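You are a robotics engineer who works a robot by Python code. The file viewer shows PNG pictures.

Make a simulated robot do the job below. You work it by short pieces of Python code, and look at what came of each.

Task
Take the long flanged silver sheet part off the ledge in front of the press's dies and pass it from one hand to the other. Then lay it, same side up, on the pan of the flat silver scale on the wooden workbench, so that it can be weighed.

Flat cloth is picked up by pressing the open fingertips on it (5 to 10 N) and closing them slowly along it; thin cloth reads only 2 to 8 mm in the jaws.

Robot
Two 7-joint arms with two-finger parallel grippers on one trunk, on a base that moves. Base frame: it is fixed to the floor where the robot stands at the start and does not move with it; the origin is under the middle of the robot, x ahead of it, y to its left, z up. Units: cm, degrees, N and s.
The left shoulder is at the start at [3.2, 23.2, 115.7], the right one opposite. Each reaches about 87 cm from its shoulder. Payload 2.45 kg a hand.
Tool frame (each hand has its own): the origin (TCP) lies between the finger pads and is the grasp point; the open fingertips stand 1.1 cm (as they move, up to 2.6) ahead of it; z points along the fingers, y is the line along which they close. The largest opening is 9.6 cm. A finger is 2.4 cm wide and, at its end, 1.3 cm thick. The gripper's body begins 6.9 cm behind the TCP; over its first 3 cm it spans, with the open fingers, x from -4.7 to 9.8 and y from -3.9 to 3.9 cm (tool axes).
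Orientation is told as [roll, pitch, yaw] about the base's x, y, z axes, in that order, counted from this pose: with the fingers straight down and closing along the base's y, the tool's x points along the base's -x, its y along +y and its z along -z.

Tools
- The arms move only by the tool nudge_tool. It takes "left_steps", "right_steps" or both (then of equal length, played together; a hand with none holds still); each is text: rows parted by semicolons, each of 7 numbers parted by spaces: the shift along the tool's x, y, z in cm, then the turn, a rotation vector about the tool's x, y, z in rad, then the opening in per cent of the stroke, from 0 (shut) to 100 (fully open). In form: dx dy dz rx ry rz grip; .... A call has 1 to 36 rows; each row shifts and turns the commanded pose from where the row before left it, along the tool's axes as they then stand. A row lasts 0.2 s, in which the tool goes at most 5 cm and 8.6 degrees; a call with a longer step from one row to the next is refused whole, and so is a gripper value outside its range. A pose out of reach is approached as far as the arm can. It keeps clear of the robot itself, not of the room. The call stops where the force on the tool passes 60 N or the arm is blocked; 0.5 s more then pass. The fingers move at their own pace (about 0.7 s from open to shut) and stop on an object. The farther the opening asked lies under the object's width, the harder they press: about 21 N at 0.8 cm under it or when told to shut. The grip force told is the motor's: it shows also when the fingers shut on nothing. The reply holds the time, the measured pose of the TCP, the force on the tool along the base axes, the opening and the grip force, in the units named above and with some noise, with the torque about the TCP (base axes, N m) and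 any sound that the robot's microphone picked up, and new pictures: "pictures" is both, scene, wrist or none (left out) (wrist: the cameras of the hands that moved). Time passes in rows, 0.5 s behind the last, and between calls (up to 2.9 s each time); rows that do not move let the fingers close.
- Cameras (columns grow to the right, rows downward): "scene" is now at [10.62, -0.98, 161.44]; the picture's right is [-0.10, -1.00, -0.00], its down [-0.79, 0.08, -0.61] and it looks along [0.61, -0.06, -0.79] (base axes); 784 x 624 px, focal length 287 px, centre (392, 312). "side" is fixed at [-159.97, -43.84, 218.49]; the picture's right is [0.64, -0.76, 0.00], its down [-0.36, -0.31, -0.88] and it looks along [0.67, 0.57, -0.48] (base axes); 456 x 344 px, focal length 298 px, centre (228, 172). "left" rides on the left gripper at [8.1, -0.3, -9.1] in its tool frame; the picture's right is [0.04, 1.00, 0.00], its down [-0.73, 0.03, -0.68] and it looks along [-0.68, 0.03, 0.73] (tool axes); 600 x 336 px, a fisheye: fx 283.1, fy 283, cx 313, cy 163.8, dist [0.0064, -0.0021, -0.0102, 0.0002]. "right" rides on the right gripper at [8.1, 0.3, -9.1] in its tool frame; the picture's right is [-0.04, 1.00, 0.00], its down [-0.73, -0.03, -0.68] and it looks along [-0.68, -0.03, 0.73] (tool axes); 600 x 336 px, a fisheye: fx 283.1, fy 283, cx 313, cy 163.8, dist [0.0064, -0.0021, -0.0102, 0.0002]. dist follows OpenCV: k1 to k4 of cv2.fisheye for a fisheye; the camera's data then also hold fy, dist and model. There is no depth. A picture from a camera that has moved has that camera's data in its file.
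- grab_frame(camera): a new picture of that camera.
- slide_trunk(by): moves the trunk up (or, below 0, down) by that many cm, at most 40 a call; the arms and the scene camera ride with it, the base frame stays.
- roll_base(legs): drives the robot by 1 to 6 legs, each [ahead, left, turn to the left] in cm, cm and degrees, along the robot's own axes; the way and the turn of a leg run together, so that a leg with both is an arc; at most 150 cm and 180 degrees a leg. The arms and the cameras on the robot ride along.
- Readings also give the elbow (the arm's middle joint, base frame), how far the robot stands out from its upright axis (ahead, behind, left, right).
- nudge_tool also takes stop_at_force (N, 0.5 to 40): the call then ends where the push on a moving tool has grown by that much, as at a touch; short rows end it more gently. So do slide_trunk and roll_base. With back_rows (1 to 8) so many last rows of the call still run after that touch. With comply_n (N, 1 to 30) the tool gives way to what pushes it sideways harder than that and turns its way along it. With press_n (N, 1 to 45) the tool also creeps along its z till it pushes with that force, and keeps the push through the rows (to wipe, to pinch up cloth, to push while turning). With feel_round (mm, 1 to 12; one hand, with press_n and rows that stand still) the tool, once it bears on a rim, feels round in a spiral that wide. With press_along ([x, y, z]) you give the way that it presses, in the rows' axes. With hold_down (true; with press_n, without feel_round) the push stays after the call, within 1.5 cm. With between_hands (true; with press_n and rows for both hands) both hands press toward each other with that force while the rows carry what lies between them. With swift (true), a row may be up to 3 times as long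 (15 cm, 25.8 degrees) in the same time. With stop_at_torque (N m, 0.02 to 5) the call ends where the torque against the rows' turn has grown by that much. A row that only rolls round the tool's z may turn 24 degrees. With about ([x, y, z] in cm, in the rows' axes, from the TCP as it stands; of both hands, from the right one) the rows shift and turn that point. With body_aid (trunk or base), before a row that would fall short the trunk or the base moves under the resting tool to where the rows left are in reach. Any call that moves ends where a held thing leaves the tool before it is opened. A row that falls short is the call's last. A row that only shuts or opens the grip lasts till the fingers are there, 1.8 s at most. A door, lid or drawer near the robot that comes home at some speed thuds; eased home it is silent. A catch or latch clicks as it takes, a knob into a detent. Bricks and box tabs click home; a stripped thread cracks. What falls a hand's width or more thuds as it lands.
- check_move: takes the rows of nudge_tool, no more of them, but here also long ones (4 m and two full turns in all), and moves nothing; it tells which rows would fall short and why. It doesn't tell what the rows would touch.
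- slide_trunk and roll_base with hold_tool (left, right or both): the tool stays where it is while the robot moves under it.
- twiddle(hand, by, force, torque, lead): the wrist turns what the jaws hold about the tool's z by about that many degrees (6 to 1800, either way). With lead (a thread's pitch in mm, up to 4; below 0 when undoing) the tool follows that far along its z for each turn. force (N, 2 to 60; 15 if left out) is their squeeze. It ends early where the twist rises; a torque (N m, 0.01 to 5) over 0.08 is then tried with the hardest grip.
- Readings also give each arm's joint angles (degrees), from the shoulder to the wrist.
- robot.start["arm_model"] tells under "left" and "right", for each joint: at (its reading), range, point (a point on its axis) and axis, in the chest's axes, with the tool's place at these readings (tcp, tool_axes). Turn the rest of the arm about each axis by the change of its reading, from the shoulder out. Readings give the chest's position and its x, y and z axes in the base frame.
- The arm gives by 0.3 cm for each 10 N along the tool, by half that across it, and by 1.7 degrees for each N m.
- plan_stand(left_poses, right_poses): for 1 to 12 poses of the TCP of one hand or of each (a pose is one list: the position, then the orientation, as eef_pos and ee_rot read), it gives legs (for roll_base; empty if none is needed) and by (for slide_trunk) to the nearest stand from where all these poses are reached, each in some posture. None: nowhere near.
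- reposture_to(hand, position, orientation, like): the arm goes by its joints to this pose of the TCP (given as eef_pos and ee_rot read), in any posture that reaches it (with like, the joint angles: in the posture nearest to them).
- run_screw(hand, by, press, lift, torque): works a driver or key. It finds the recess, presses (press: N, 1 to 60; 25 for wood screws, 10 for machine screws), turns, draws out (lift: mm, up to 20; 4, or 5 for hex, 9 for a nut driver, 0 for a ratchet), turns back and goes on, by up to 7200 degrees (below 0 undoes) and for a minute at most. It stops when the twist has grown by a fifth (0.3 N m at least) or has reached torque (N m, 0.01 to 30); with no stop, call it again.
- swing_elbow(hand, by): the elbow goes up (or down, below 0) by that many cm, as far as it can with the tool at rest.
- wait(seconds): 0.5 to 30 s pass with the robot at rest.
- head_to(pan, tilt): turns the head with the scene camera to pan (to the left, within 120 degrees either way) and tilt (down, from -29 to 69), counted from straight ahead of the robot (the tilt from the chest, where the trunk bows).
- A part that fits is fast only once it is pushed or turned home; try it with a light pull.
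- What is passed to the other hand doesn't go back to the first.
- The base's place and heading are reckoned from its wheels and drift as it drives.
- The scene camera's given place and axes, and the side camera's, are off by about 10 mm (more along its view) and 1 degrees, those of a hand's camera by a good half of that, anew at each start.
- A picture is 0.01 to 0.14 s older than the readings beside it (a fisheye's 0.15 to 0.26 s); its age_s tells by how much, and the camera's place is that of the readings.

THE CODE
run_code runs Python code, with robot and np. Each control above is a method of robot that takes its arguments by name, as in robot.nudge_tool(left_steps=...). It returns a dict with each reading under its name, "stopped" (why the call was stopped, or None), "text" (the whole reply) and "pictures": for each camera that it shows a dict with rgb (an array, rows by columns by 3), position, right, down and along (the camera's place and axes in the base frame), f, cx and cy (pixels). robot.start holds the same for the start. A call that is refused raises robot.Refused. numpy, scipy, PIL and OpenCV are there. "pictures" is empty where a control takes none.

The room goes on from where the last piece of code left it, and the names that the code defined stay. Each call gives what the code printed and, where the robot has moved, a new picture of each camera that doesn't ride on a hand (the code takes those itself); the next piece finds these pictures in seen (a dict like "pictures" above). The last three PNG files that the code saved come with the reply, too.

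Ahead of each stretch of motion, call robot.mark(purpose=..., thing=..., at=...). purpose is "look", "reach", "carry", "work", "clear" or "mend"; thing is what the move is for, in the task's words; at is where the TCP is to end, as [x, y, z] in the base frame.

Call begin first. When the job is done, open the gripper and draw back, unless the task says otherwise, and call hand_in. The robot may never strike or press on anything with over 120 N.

Request:
begin()

```text
The code runs in /workdir/runs/start0.
t: 0.0
left_eef_pos: [43.69, 11.78, 117.2]
left_ee_rot: [0.0, 0.0, -0.1]
left_ft_force: [0.4, -0.3, 0.2]
left_ft_torque: [0.0, -0.01, -0.01]
left_gripper_width: 9.6
left_gripper_force: 0.1
left_joint angles: [108.0, 31.5, -70.7, 99.9, -71.7, 113.6, -105.6]
left_elbow: [32.47, 38.69, 124.58]
right_eef_pos: [37.15, -25.82, 113.68]
right_ee_rot: [0.0, 0.1, 0.0]
right_ft_force: [0.5, 1.0, -0.7]
right_ft_torque: [0.02, -0.03, 0.01]
right_gripper_width: 9.57
right_gripper_force: 0.1
right_joint angles: [101.6, 57.5, -64.7, 119.5, -68.7, 115.2, -112.2]
right_elbow: [23.38, -50.72, 120.18]
trunk travel left (down, up): [-32.5, 24.2]
robot x, y, heading: [-0.24, -0.21, -0.1]
stands out: [48.4, 27.5, 46.0, 58.4]
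chest position: [1.75, -0.12, 115.71]
chest axes: [[0.9982, 0.0001, -0.0605], [0.0, 1.0, 0.001], [0.0605, -0.001, 0.9982]]
head pan, tilt: [-5.6, 52.1]
at 0 s; pictures: scene, side
```

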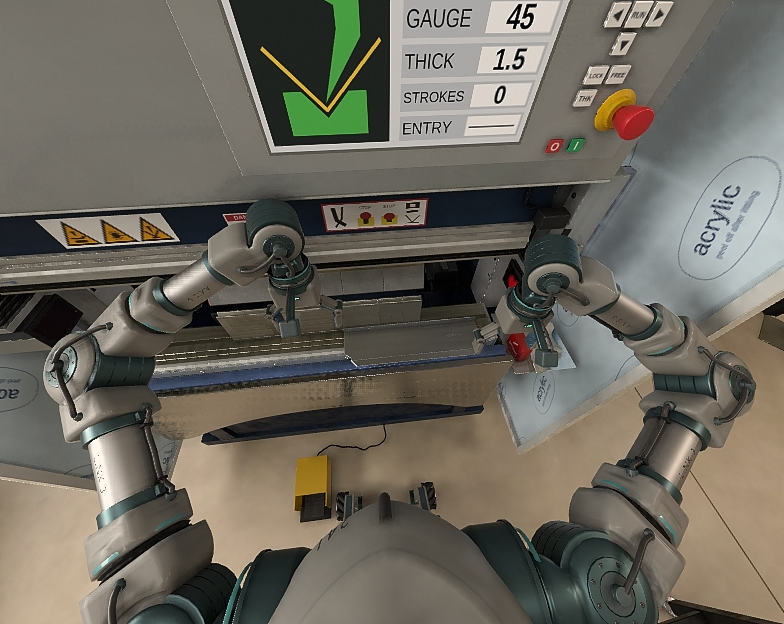

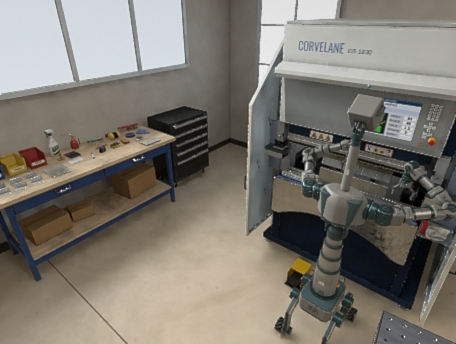

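```python
from PIL import Image
import cv2, os
print(robot.start.keys())
print(robot.start['text'])
print(robot.start['arm_model'])
def save(pic,name,crop=None,s=1):
    im=Image.fromarray(pic['rgb'])
    if crop: im=im.crop(crop)
    if s!=1: im=im.resize((int(im.width*s),int(im.height*s)),Image.LANCZOS)
    im.save(name)
P={}
for c in ['scene','side','left','right']:
    r=robot.grab_frame(camera=c)
    P[c]=r['pictures'][c]
    print(c,{k:v for k,v in P[c].items() if k!='rgb'})
save(P['scene'],'a.png',(190,230,590,430),4)
save(P['left'],'b.png',s=2)
save(P['right'],'c.png',s=2)
```

```text
dict_keys(['stopped', 'text', 't', 'left_eef_pos', 'left_ee_rot', 'left_ft_force', 'left_ft_torque', 'left_gripper_width', 'left_gripper_force', 'left_joint angles', 'left_elbow', 'right_eef_pos', 'right_ee_rot', 'right_ft_force', 'right_ft_torque', 'right_gripper_width', 'right_gripper_force', 'right_joint angles', 'right_elbow', 'trunk travel left (down, up)', 'robot x, y, heading', 'stands out', 'chest position', 'chest axes', 'head pan, tilt', 'pictures', 'arm_model'])
t: 0.0
left_eef_pos: [43.69, 11.78, 117.2]
left_ee_rot: [0.0, 0.0, -0.1]
left_ft_force: [0.4, -0.3, 0.2]
left_ft_torque: [0.0, -0.01, -0.01]
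left_gripper_width: 9.6
left_gripper_force: 0.1
left_joint angles: [108.0, 31.5, -70.7, 99.9, -71.7, 113.6, -105.6]
left_elbow: [32.47, 38.69, 124.58]
right_eef_pos: [37.15, -25.82, 113.68]
right_ee_rot: [0.0, 0.1, 0.0]
right_ft_force: [0.5, 1.0, -0.7]
right_ft_torque: [0.02, -0.03, 0.01]
right_gripper_width: 9.57
right_gripper_force: 0.1
right_joint angles: [101.6, 57.5, -64.7, 119.5, -68.7, 115.2, -112.2]
right_elbow: [23.38, -50.72, 120.18]
trunk travel left (down, up): [-32.5, 24.2]
robot x, y, heading: [-0.24, -0.21, -0.1]
stands out: [48.4, 27.5, 46.0, 58.4]
chest position: [1.75, -0.12, 115.71]
chest axes: [[0.9982, 0.0001, -0.0605], [0.0, 1.0, 0.001], [0.0605, -0.001, 0.9982]]
head pan, tilt: [-5.6, 52.1]
{'left': {'at': [107.98, 31.52, -70.69, 99.86, -71.74, 113.61, -105.62], 'range': [[-66.0, 170.0], [-23.0, 147.0], [-147.0, 147.0], [2.0, 144.0], [-164.0, 164.0], [-115.0, 115.0], [-172.0, 172.0]], 'point': [[1.54, 16.25, 0.09], [1.54, 23.35, 0.08], [9.88, 28.74, 2.82], [30.44, 38.85, 10.63], [35.3, 31.06, 15.9], [40.07, 12.07, 24.87], [40.42, 12.06, 19.38]], 'axis': [[-0.0001, -1.0, 0.001], [-0.3124, 0.0009, 0.9499], [-0.8098, -0.523, -0.2658], [0.459, -0.2828, -0.8422], [-0.2212, 0.8818, -0.4166], [0.9609, 0.27, 0.0611], [-0.0638, 0.0012, 0.998]], 'slides': [False, False, False, False, False, False, False], 'tcp': [41.39, 12.04, 4.26], 'tool_axes': [[-0.998, -0.0007, -0.0638], [-0.0006, 1.0, -0.0013], [0.0638, -0.0012, -0.998]]}, 'right': {'at': [101.64, 57.53, -64.69, 119.54, -68.67, 115.17, -112.17], 'range': [[-66.0, 170.0], [-23.0, 147.0], [-147.0, 147.0], [2.0, 144.0], [-164.0, 164.0], [-115.0, 115.0], [-172.0, 172.0]], 'point': [[1.54, -16.03, 0.12], [1.54, -23.13, 0.13], [6.94, -31.81, 1.27], [21.57, -50.6, 5.69], [27.13, -43.6, 11.36], [33.89, -25.54,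 20.95], [34.24, -25.55, 15.47]], 'axis': [[-0.0001, -1.0, 0.001], [0.2056, -0.001, -0.9786], [0.5253, -0.8436, 0.1112], [-0.5389, -0.2287, 0.8107], [0.314, 0.8386, 0.4452], [-0.9242, 0.3774, -0.0591], [0.0634, -0.0011, -0.998]], 'slides': [False, False, False, False, False, False, False], 'tcp': [35.2, -25.56, 0.34], 'tool_axes': [[-0.998, 0.0001, -0.0634], [0.0002, 1.0, -0.0011], [0.0634, -0.0011, -0.998]]}}
scene {'position': array([ 10.62,  -0.98, 161.44]), 'right': array([-9.780e-02, -9.952e-01, -6.000e-04]), 'down': array([-0.7882,  0.0778, -0.6105]), 'along': array([ 0.6076, -0.0593, -0.792 ]), 'f': 286.7, 'cx': 392.0, 'cy': 312.0, 'age_s': 0.021}
side {'position': array([-159.97,  -43.84,  218.49]), 'right': array([ 0.6448, -0.7643,  0.    ]), 'down': array([-0.3648, -0.3078, -0.8787]), 'along': array([ 0.6717,  0.5666, -0.4773]), 'f': 297.8, 'cx': 228.0, 'cy': 172.0, 'age_s': 0.027}
left {'position': array([ 35.62,  11.34, 126.18]), 'right': array([-4.040e-02,  9.992e-01,  2.000e-04]), 'down': array([0.7352, 0.0296, 0.6773]), 'along': array([ 0.6767,  0.0275, -0.7358]), 'f': 283.1, 'cx': 313.0, 'cy': 163.8, 'fy': 283.0, 'dist': array([ 0.0064, -0.0021, -0.0102,  0.0002]), 'model': 'fisheye', 'age_s': 0.232}
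right {'position': array([ 29.1 , -25.46, 122.82]), 'right': array([4.090e-02, 9.992e-01, 7.000e-04]), 'down': array([ 0.7339, -0.0305,  0.6787]), 'along': array([ 0.6781, -0.0273, -0.7345]), 'f': 283.1, 'cx': 313.0, 'cy': 163.8, 'fy': 283.0, 'dist': array([ 0.0064, -0.0021, -0.0102,  0.0002]), 'model': 'fisheye', 'age_s': 0.175}
at 0 s; pictures: a.png, b.png, c.png
```

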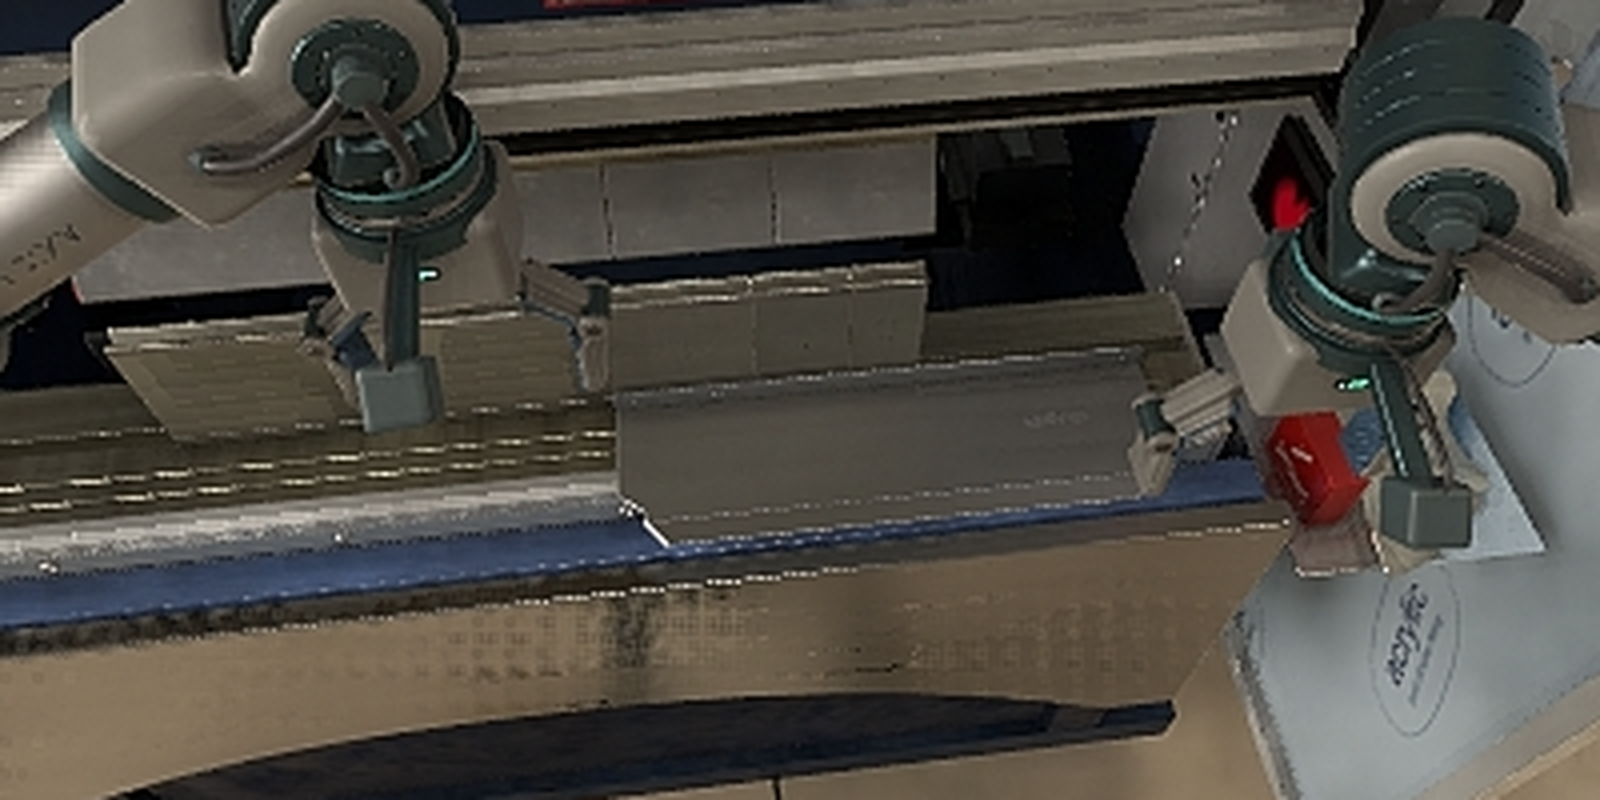

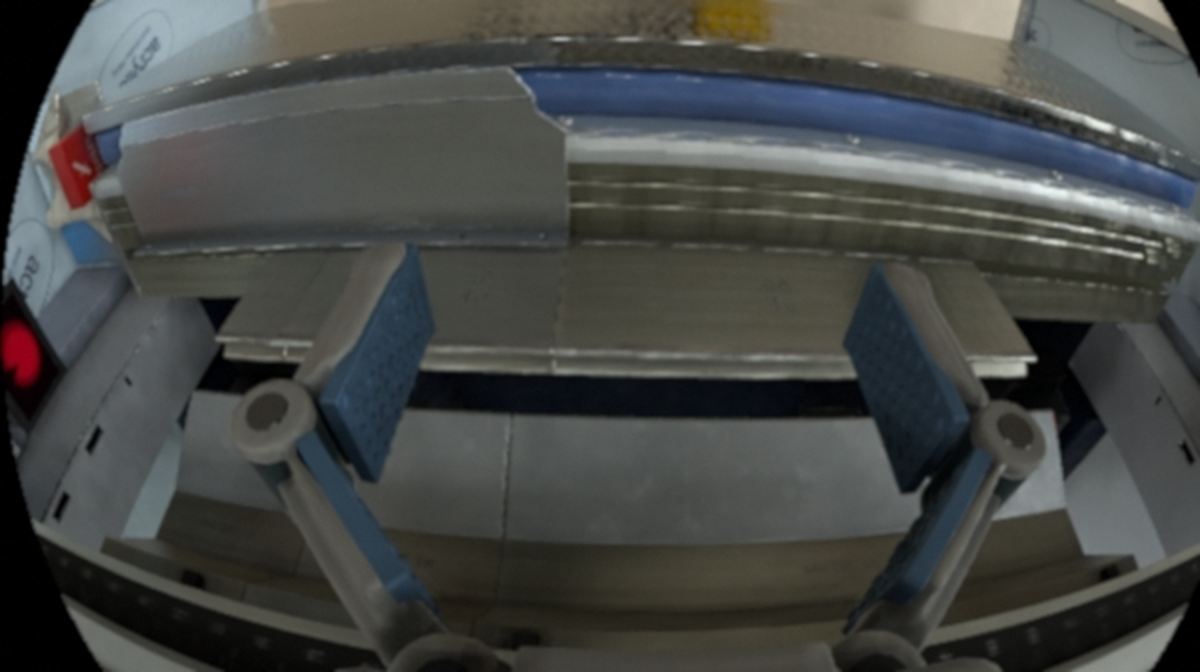

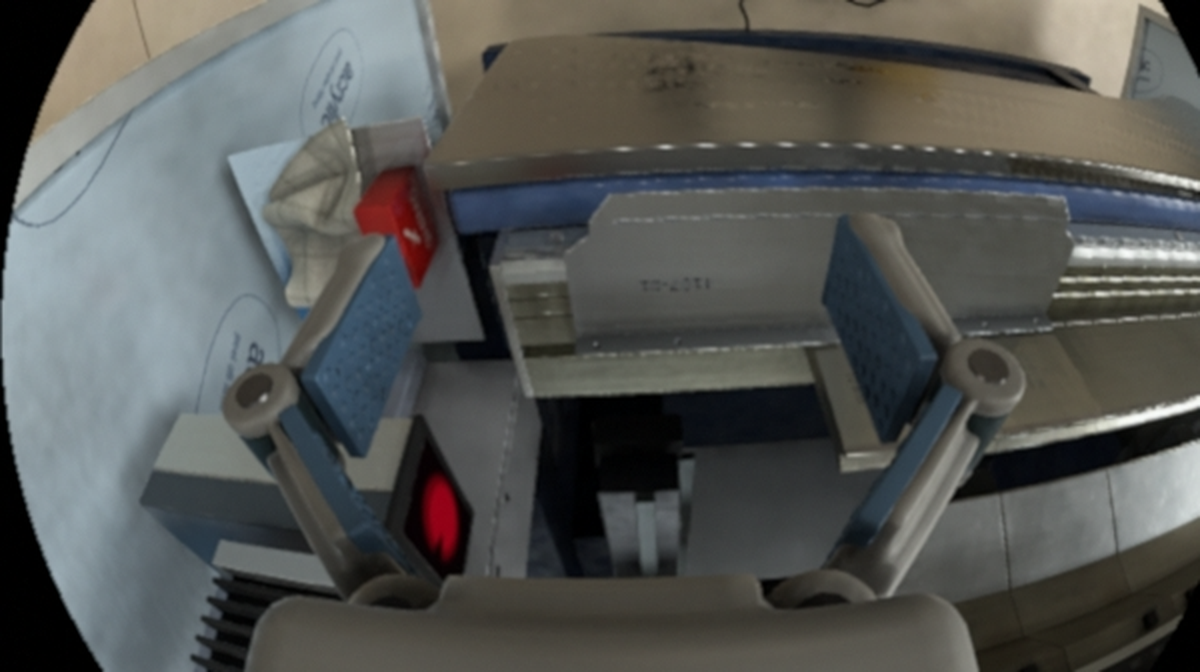

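```python
def ray(p,u,v):
    if p.get('model')=='fisheye':
        K=np.array([[p['f'],0,p['cx']],[0,p['fy'],p['cy']],[0,0,1.]])
        x=(u-p['cx'])/p['f']; y=(v-p['cy'])/p['fy']
        td=np.hypot(x,y); th=td; k=p['dist']
        for i in range(20):
            f=th*(1+k[0]*th**2+k[1]*th**4+k[2]*th**6+k[3]*th**8)-td
            df=1+3*k[0]*th**2+5*k[1]*th**4+7*k[2]*th**6+9*k[3]*th**8
            th-=f/df
        s=np.sin(th)/max(td,1e-9)
        d=np.array([x*s,y*s,np.cos(th)])
    else:
        d=np.array([(u-p['cx'])/p['f'],(v-p['cy'])/p['f'],1.])
    w=d[0]*p['right']+d[1]*p['down']+d[2]*p['along']
    return np.array(p['position'],float),w/np.linalg.norm(w)
def proj(p,X):
    X=np.atleast_2d(np.array(X,float))-p['position']
    x=X@p['right'];y=X@p['down'];z=X@p['along']
    if p.get('model')=='fisheye':
        r=np.hypot(x,y); th=np.arctan2(r,z);k=p['dist']
        td=th*(1+k[0]*th**2+k[1]*th**4+k[2]*th**6+k[3]*th**8)
        return np.stack([p['cx']+p['f']*td*x/r,p['cy']+p['fy']*td*y/r],1)
    return np.stack([p['cx']+p['f']*x/z,p['cy']+p['f']*y/z],1)
def tri(obs):
    A=np.zeros((3,3));b=np.zeros(3);R=[]
    for p,u,v in obs:
        o,d=ray(p,u,v);M=np.eye(3)-np.outer(d,d);A+=M;b+=M@o;R.append((o,M))
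    X=np.linalg.solve(A,b)
    return X.round(2),[round(float(np.linalg.norm(M@(X-o))),2) for o,M in R]
def onz(p,u,v,z):
    o,d=ray(p,u,v);return (o+d*(z-o[2])/d[2]).round(2)
from PIL import ImageDraw
def zoom(p,name,box,s,step=10,gain=1.0,pts=None):
    a=np.clip(p['rgb'].astype(float)*gain,0,255).astype(np.uint8)
    im=Image.fromarray(a).crop(box); im=im.resize((im.width*s,im.height*s),Image.BICUBIC)
    d=ImageDraw.Draw(im)
    for x in range((box[0]//step+1)*step,box[2],step):
        X=(x-box[0]+.5)*s; d.line([X,0,X,8],fill='yellow'); d.text((X-8,10),str(x),fill='yellow')
    for y in range((box[1]//step+1)*step,box[3],step):
        Y=(y-box[1]+.5)*s; d.line([0,Y,8,Y],fill='yellow'); d.text((10,Y-5),str(y),fill='yellow')
    if pts is not None:
        for q in proj(p,pts):
            X=(q[0]-box[0]+.5)*s;Y=(q[1]-box[1]+.5)*s
            d.ellipse([X-3,Y-3,X+3,Y+3],outline='red')
    im.save(name)
def avg(c,n=6):
    ps=[robot.grab_frame(camera=c)['pictures'][c] for i in range(n)]
    p=dict(ps[-1]);p['rgb']=np.mean([q['rgb'] for q in ps],0).round().astype(np.uint8);return p
P={c:avg(c) for c in ['scene','side','left','right']}
zoom(P['scene'],'a.png',(330,300,500,380),9,gain=1.4)
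zoom(P['left'],'b.png',(190,10,350,140),8,gain=1.4)
zoom(P['right'],'c.png',(230,75,560,200),5,gain=1.4)
```

```text
at 0 s; pictures: a.png, b.png, c.png
```

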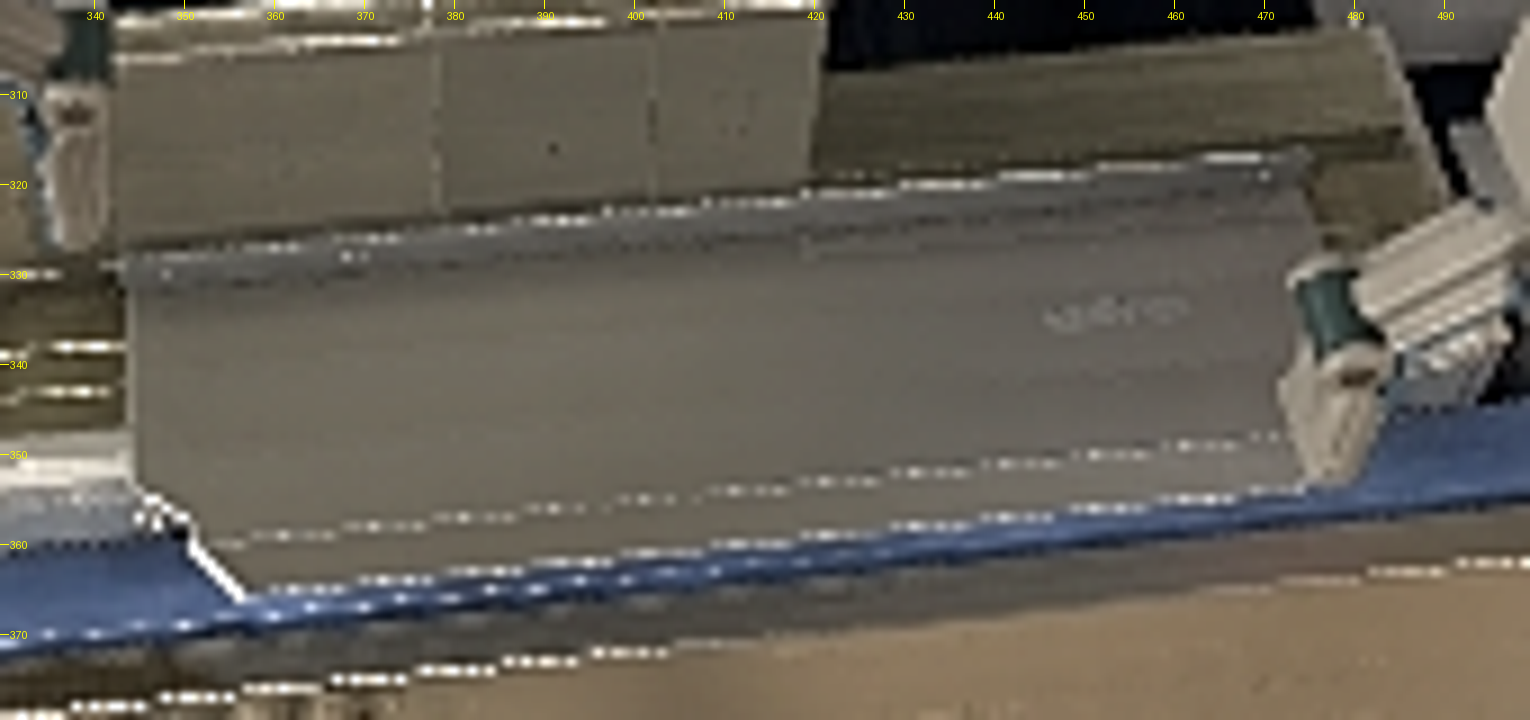

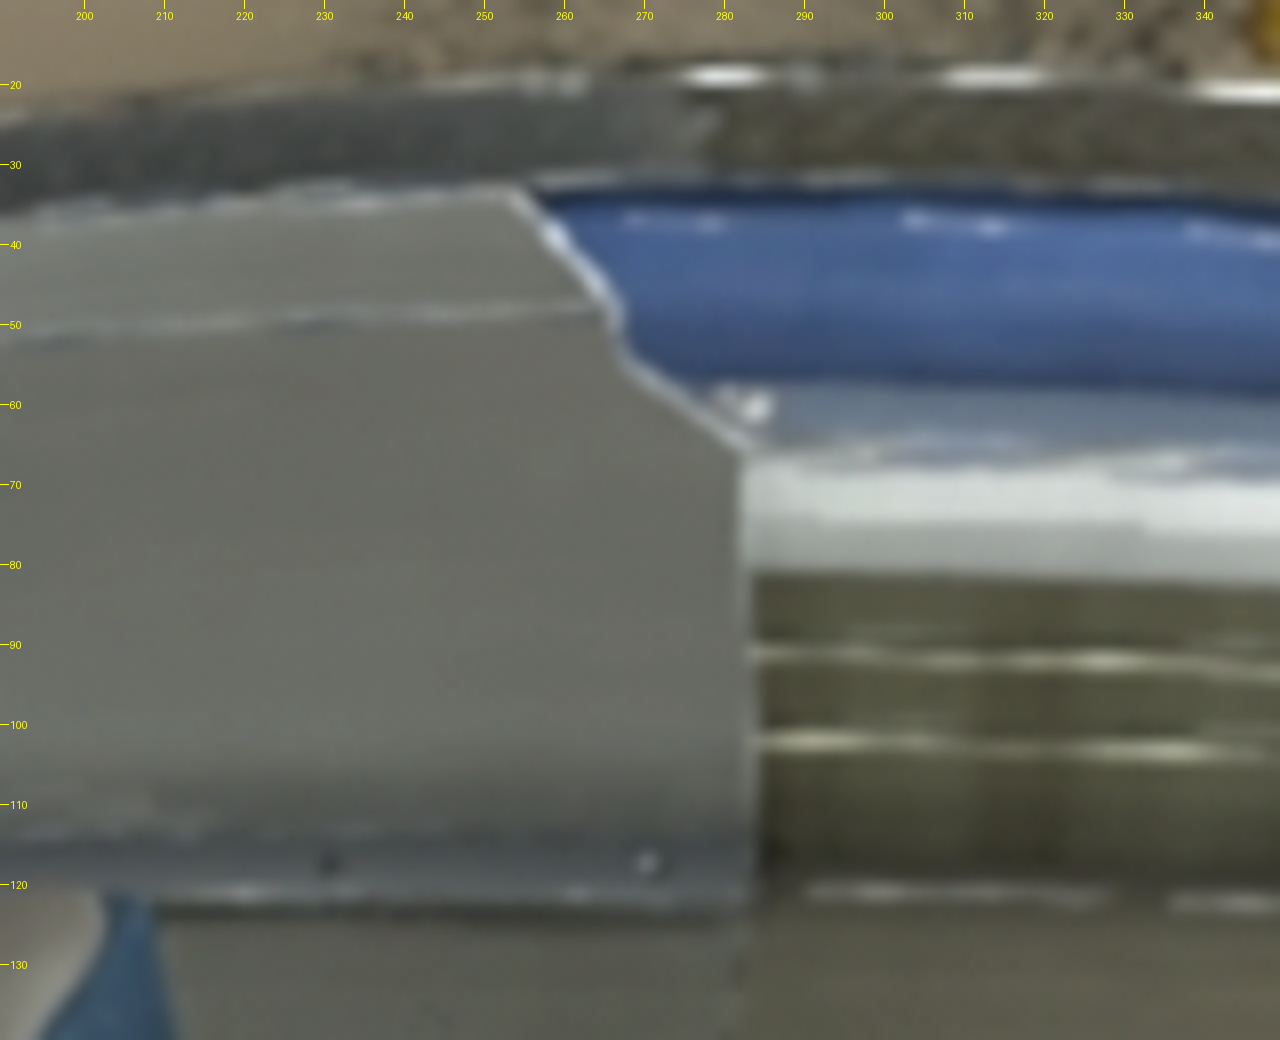

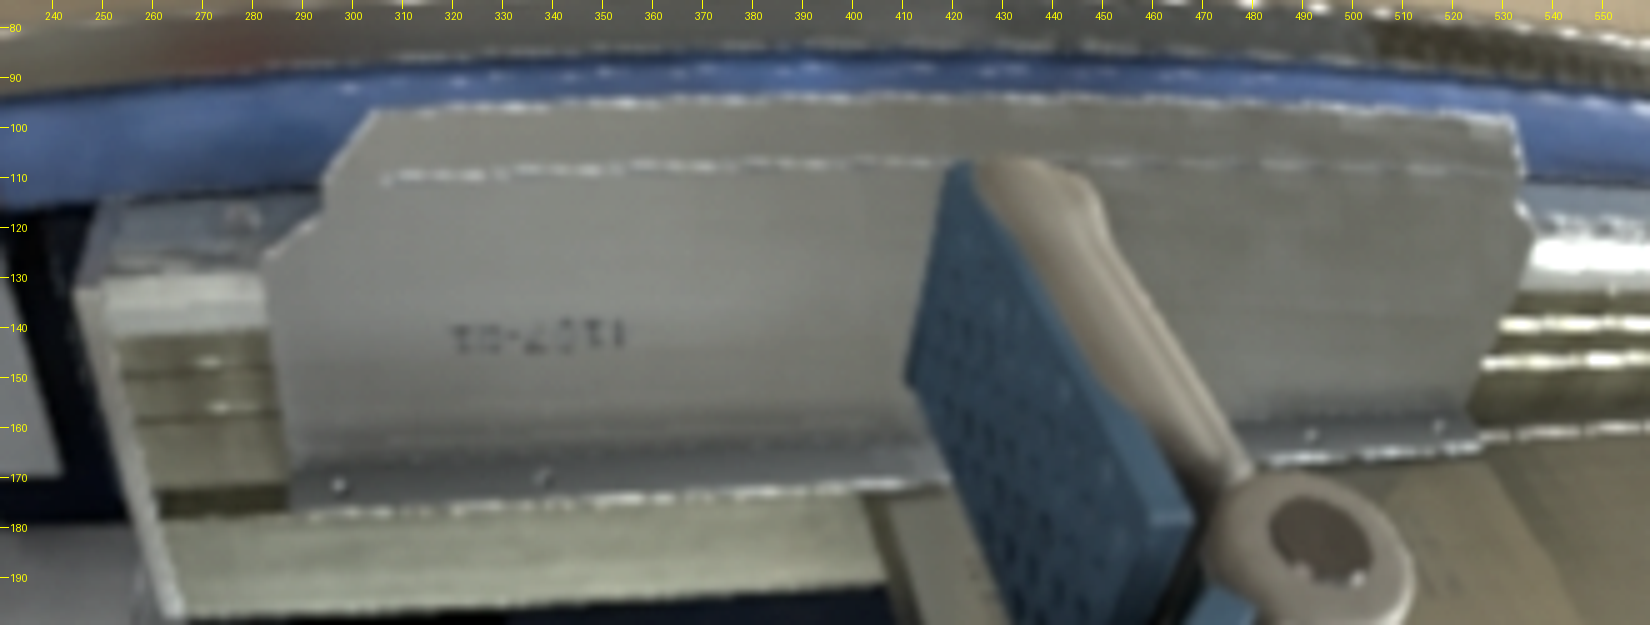

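```python
S,L,R=P['scene'],P['left'],P['right']
pts={
'frontL':[(S,356.5,366),(L,254,33.5),(R,531.5,98)],
'bendL':[(S,351,360),(L,266.5,48),(R,534.5,109)],
'notchL':[(S,350.5,357.5),(L,267,54),(R,532.5,115)],
'cornerL':[(S,344.5,354),(L,283,65),(R,536.5,121)],
'backbaseL':[(S,343.5,332.5),(L,284.5,113),(R,523,157)],
'backtopL':[(S,342.7,328.5),(L,284.5,122.5),(R,526,164)],
'hole1':[(S,348,330),(L,270.3,117.3),(R,517.5,159.7)],
'hole2':[(S,368,328),(L,230.5,117.3),(R,492,161.5)],
'backtopR':[(S,475,316.5),(R,288,177)],
'holeR':[(S,470,319),(R,297.5,171.7)],
}
for k,o in pts.items():
    print(k,tri(o), tri(o[1:]) if len(o)>2 else '')
zoom(P['left'],'b.png',(20,30,150,150),9,gain=1.4)
zoom(P['side'],'a.png',(0,90,200,230),8,gain=1.2)
zoom(P['side'],'c.png',(240,80,456,344),5,gain=1.2)
```

```text
frontL (array([45.06,  4.88, 93.97]), [0.55, 0.02, 0.55]) (array([44.86,  4.93, 93.73]), [0.27, 0.27])
bendL (array([46.85,  6.3 , 94.08]), [0.58, 0.05, 0.61]) (array([46.64,  6.37, 93.83]), [0.31, 0.31])
notchL (array([47.72,  6.37, 94.06]), [0.48, 0.05, 0.43]) (array([47.54,  6.38, 93.89]), [0.18, 0.18])
cornerL (array([49.11,  8.15, 93.77]), [0.5, 0.14, 0.57]) (array([48.97,  8.29, 93.55]), [0.33, 0.33])
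backbaseL (array([55.89,  8.34, 94.24]), [0.34, 0.06, 0.38]) (array([55.77,  8.41, 94.14]), [0.21, 0.21])
backtopL (array([56.38,  8.42, 95.56]), [0.34, 0.18, 0.48]) (array([56.28,  8.53, 95.46]), [0.32, 0.32])
hole1 (array([56.06,  6.74, 94.93]), [0.41, 0.24, 0.54]) (array([55.84,  6.62, 94.89]), [0.36, 0.36])
hole2 (array([56.15,  1.23, 94.97]), [0.4, 0.16, 0.5]) (array([55.95,  1.18, 94.91]), [0.31, 0.31])
backtopR (array([ 58.71, -30.35,  93.44]), [0.01, 0.01]) 
holeR (array([ 58.54, -28.97,  92.58]), [0.01, 0.01])
at 0 s; pictures: b.png, a.png, c.png
```

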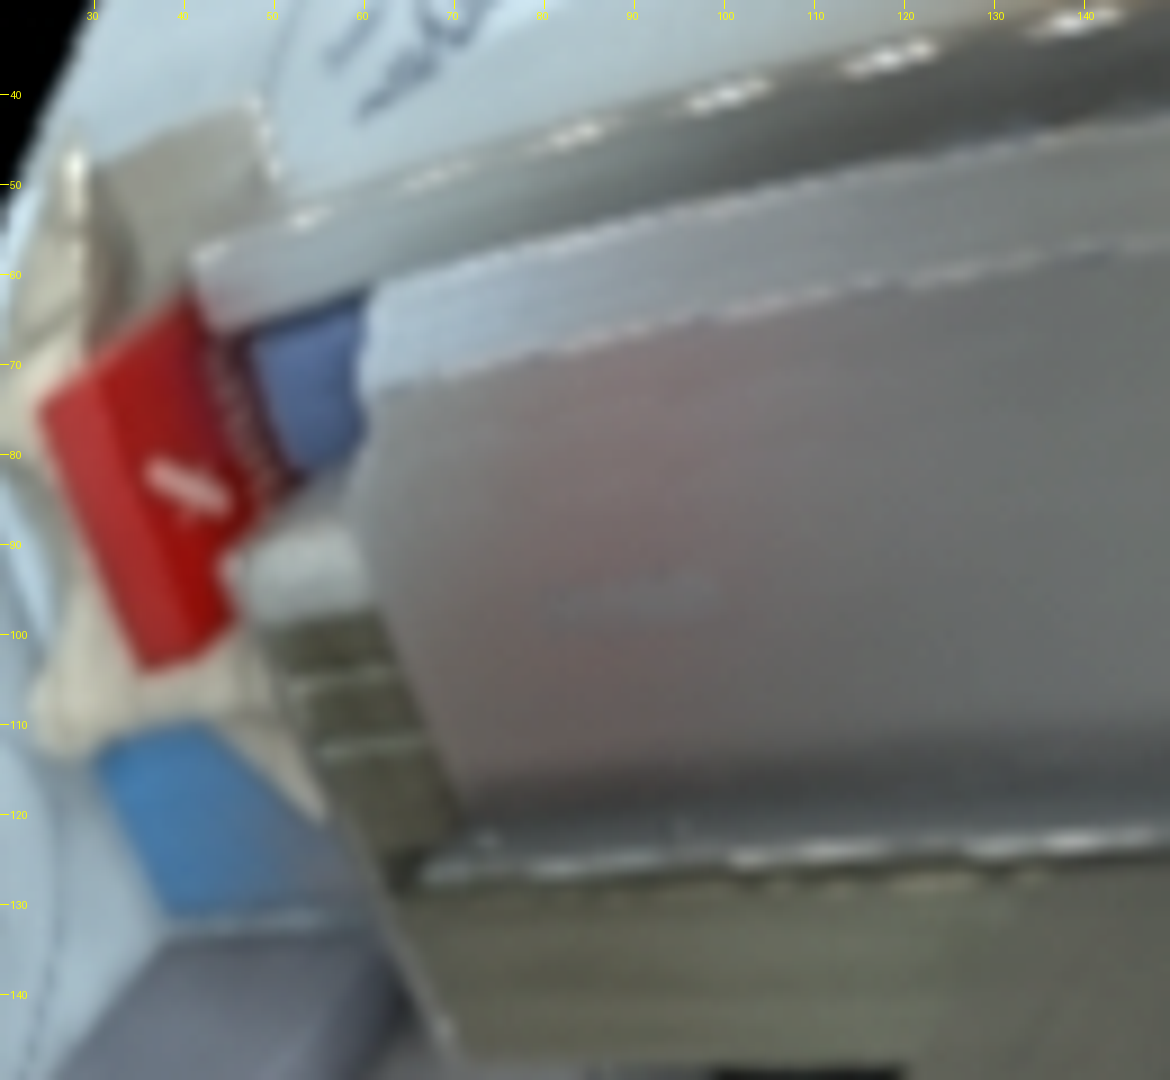

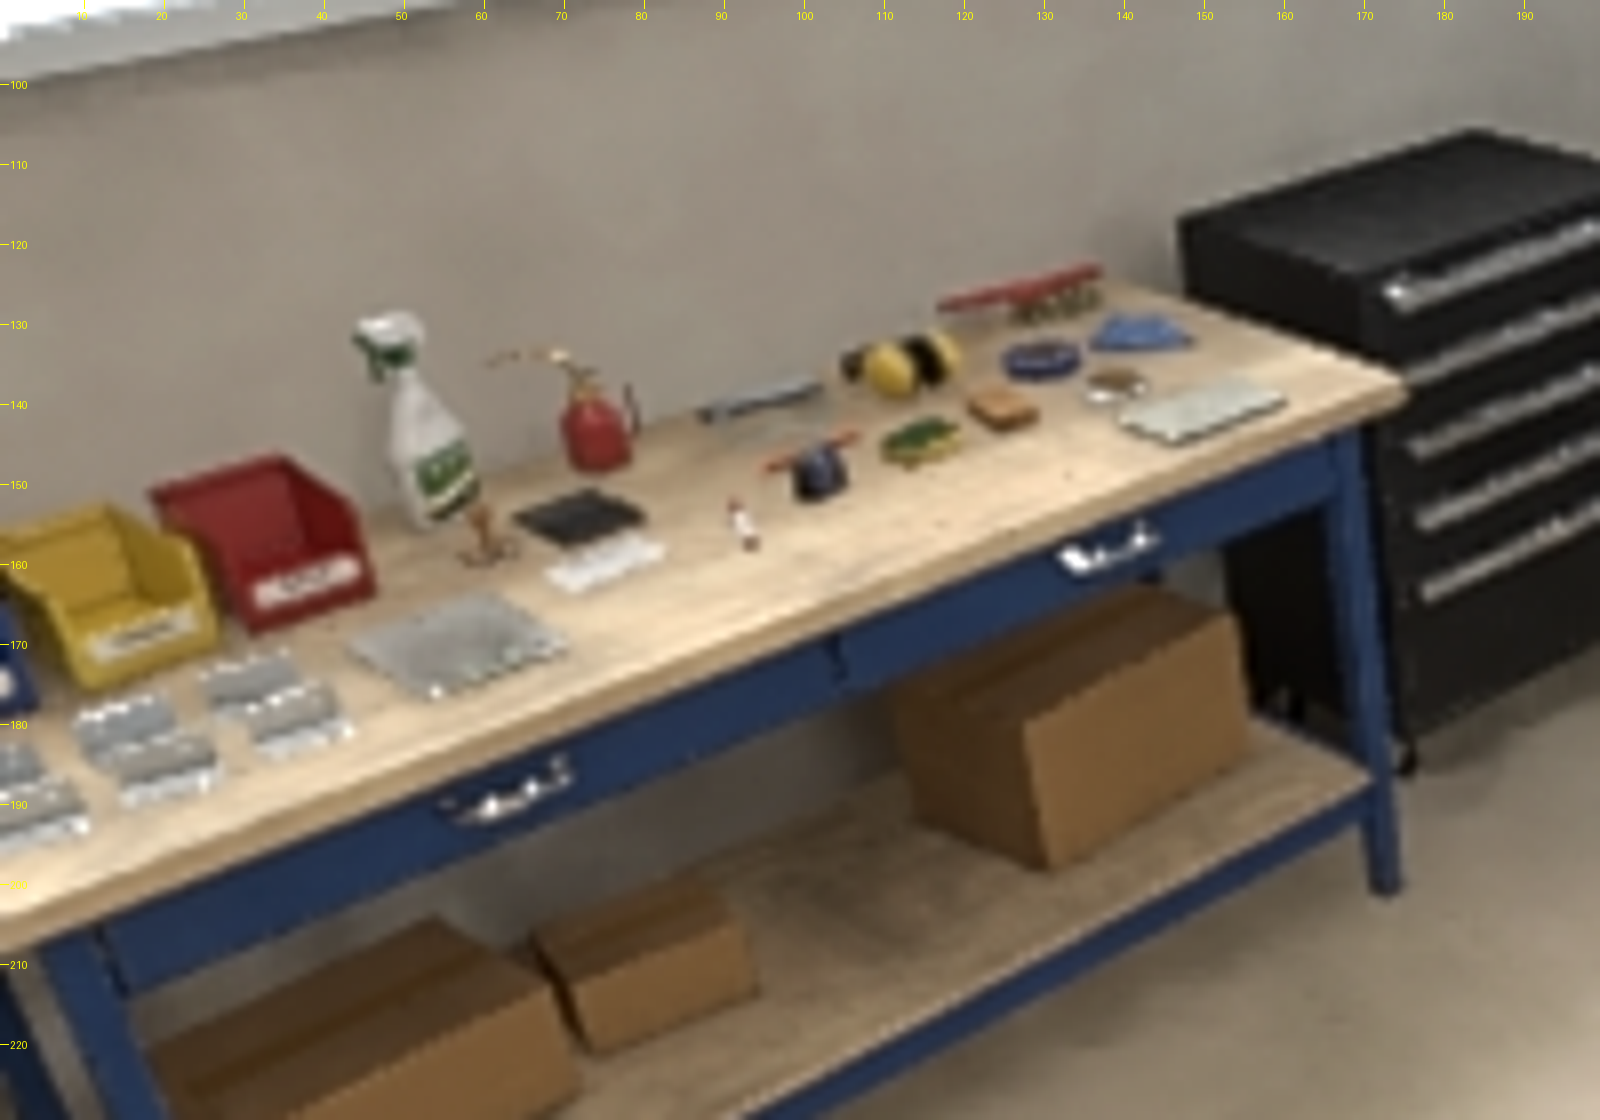

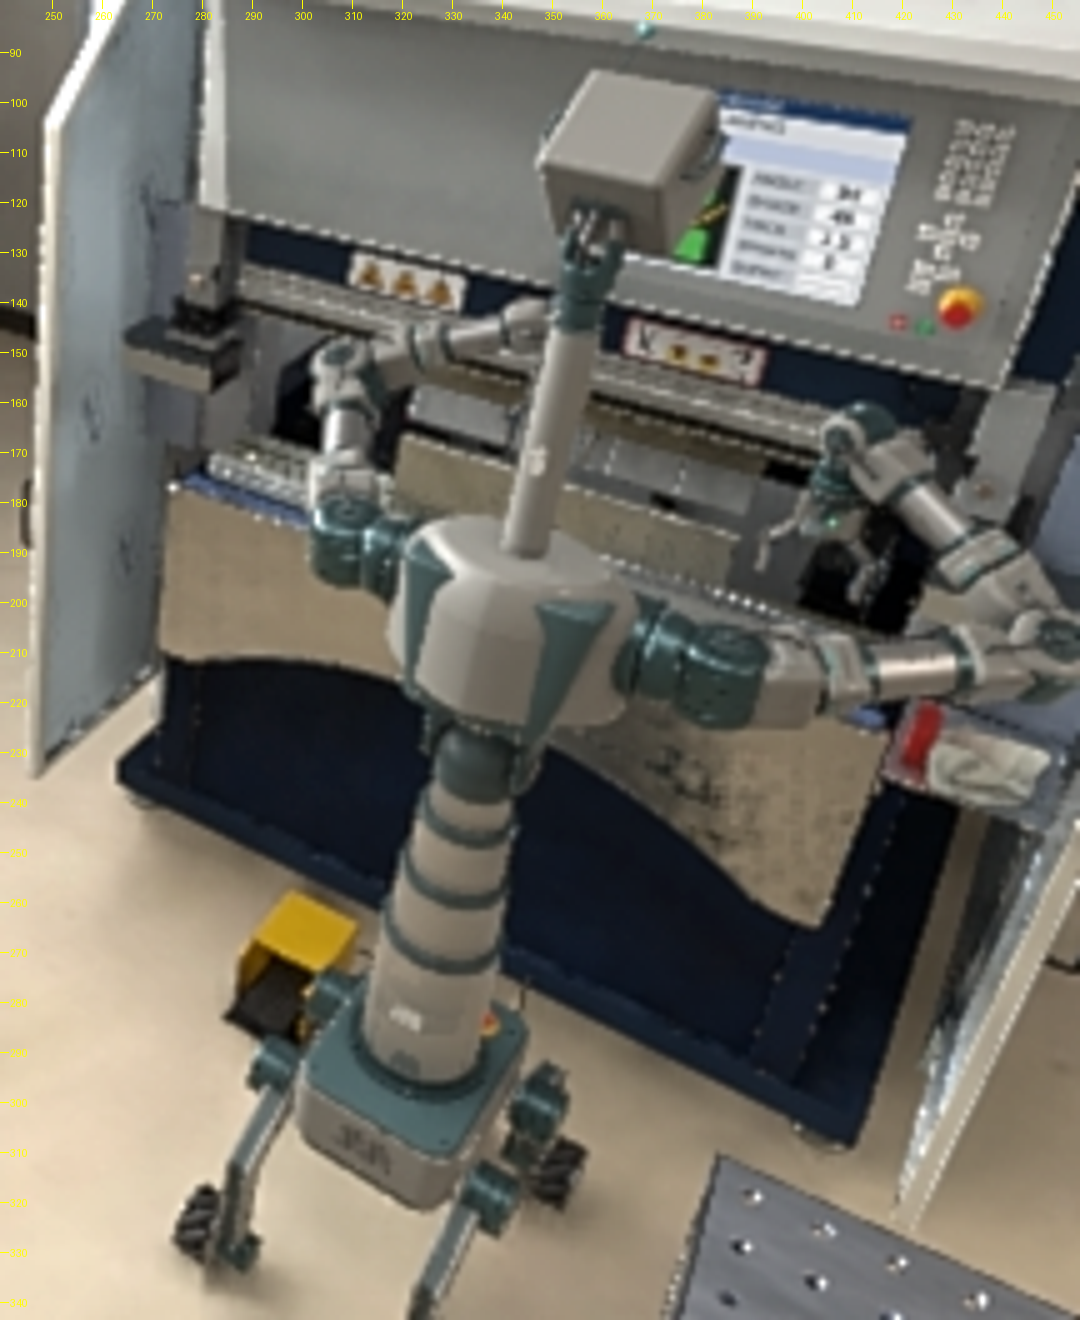

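```python
zoom(P['right'],'a.png',(190,50,320,210),7,gain=1.3)
zoom(P['scene'],'b.png',(140,320,380,410),7,gain=1.3)
zoom(P['left'],'c.png',(270,0,600,200),5,gain=1.3)
```

```text
at 0 s; pictures: a.png, b.png, c.png
```

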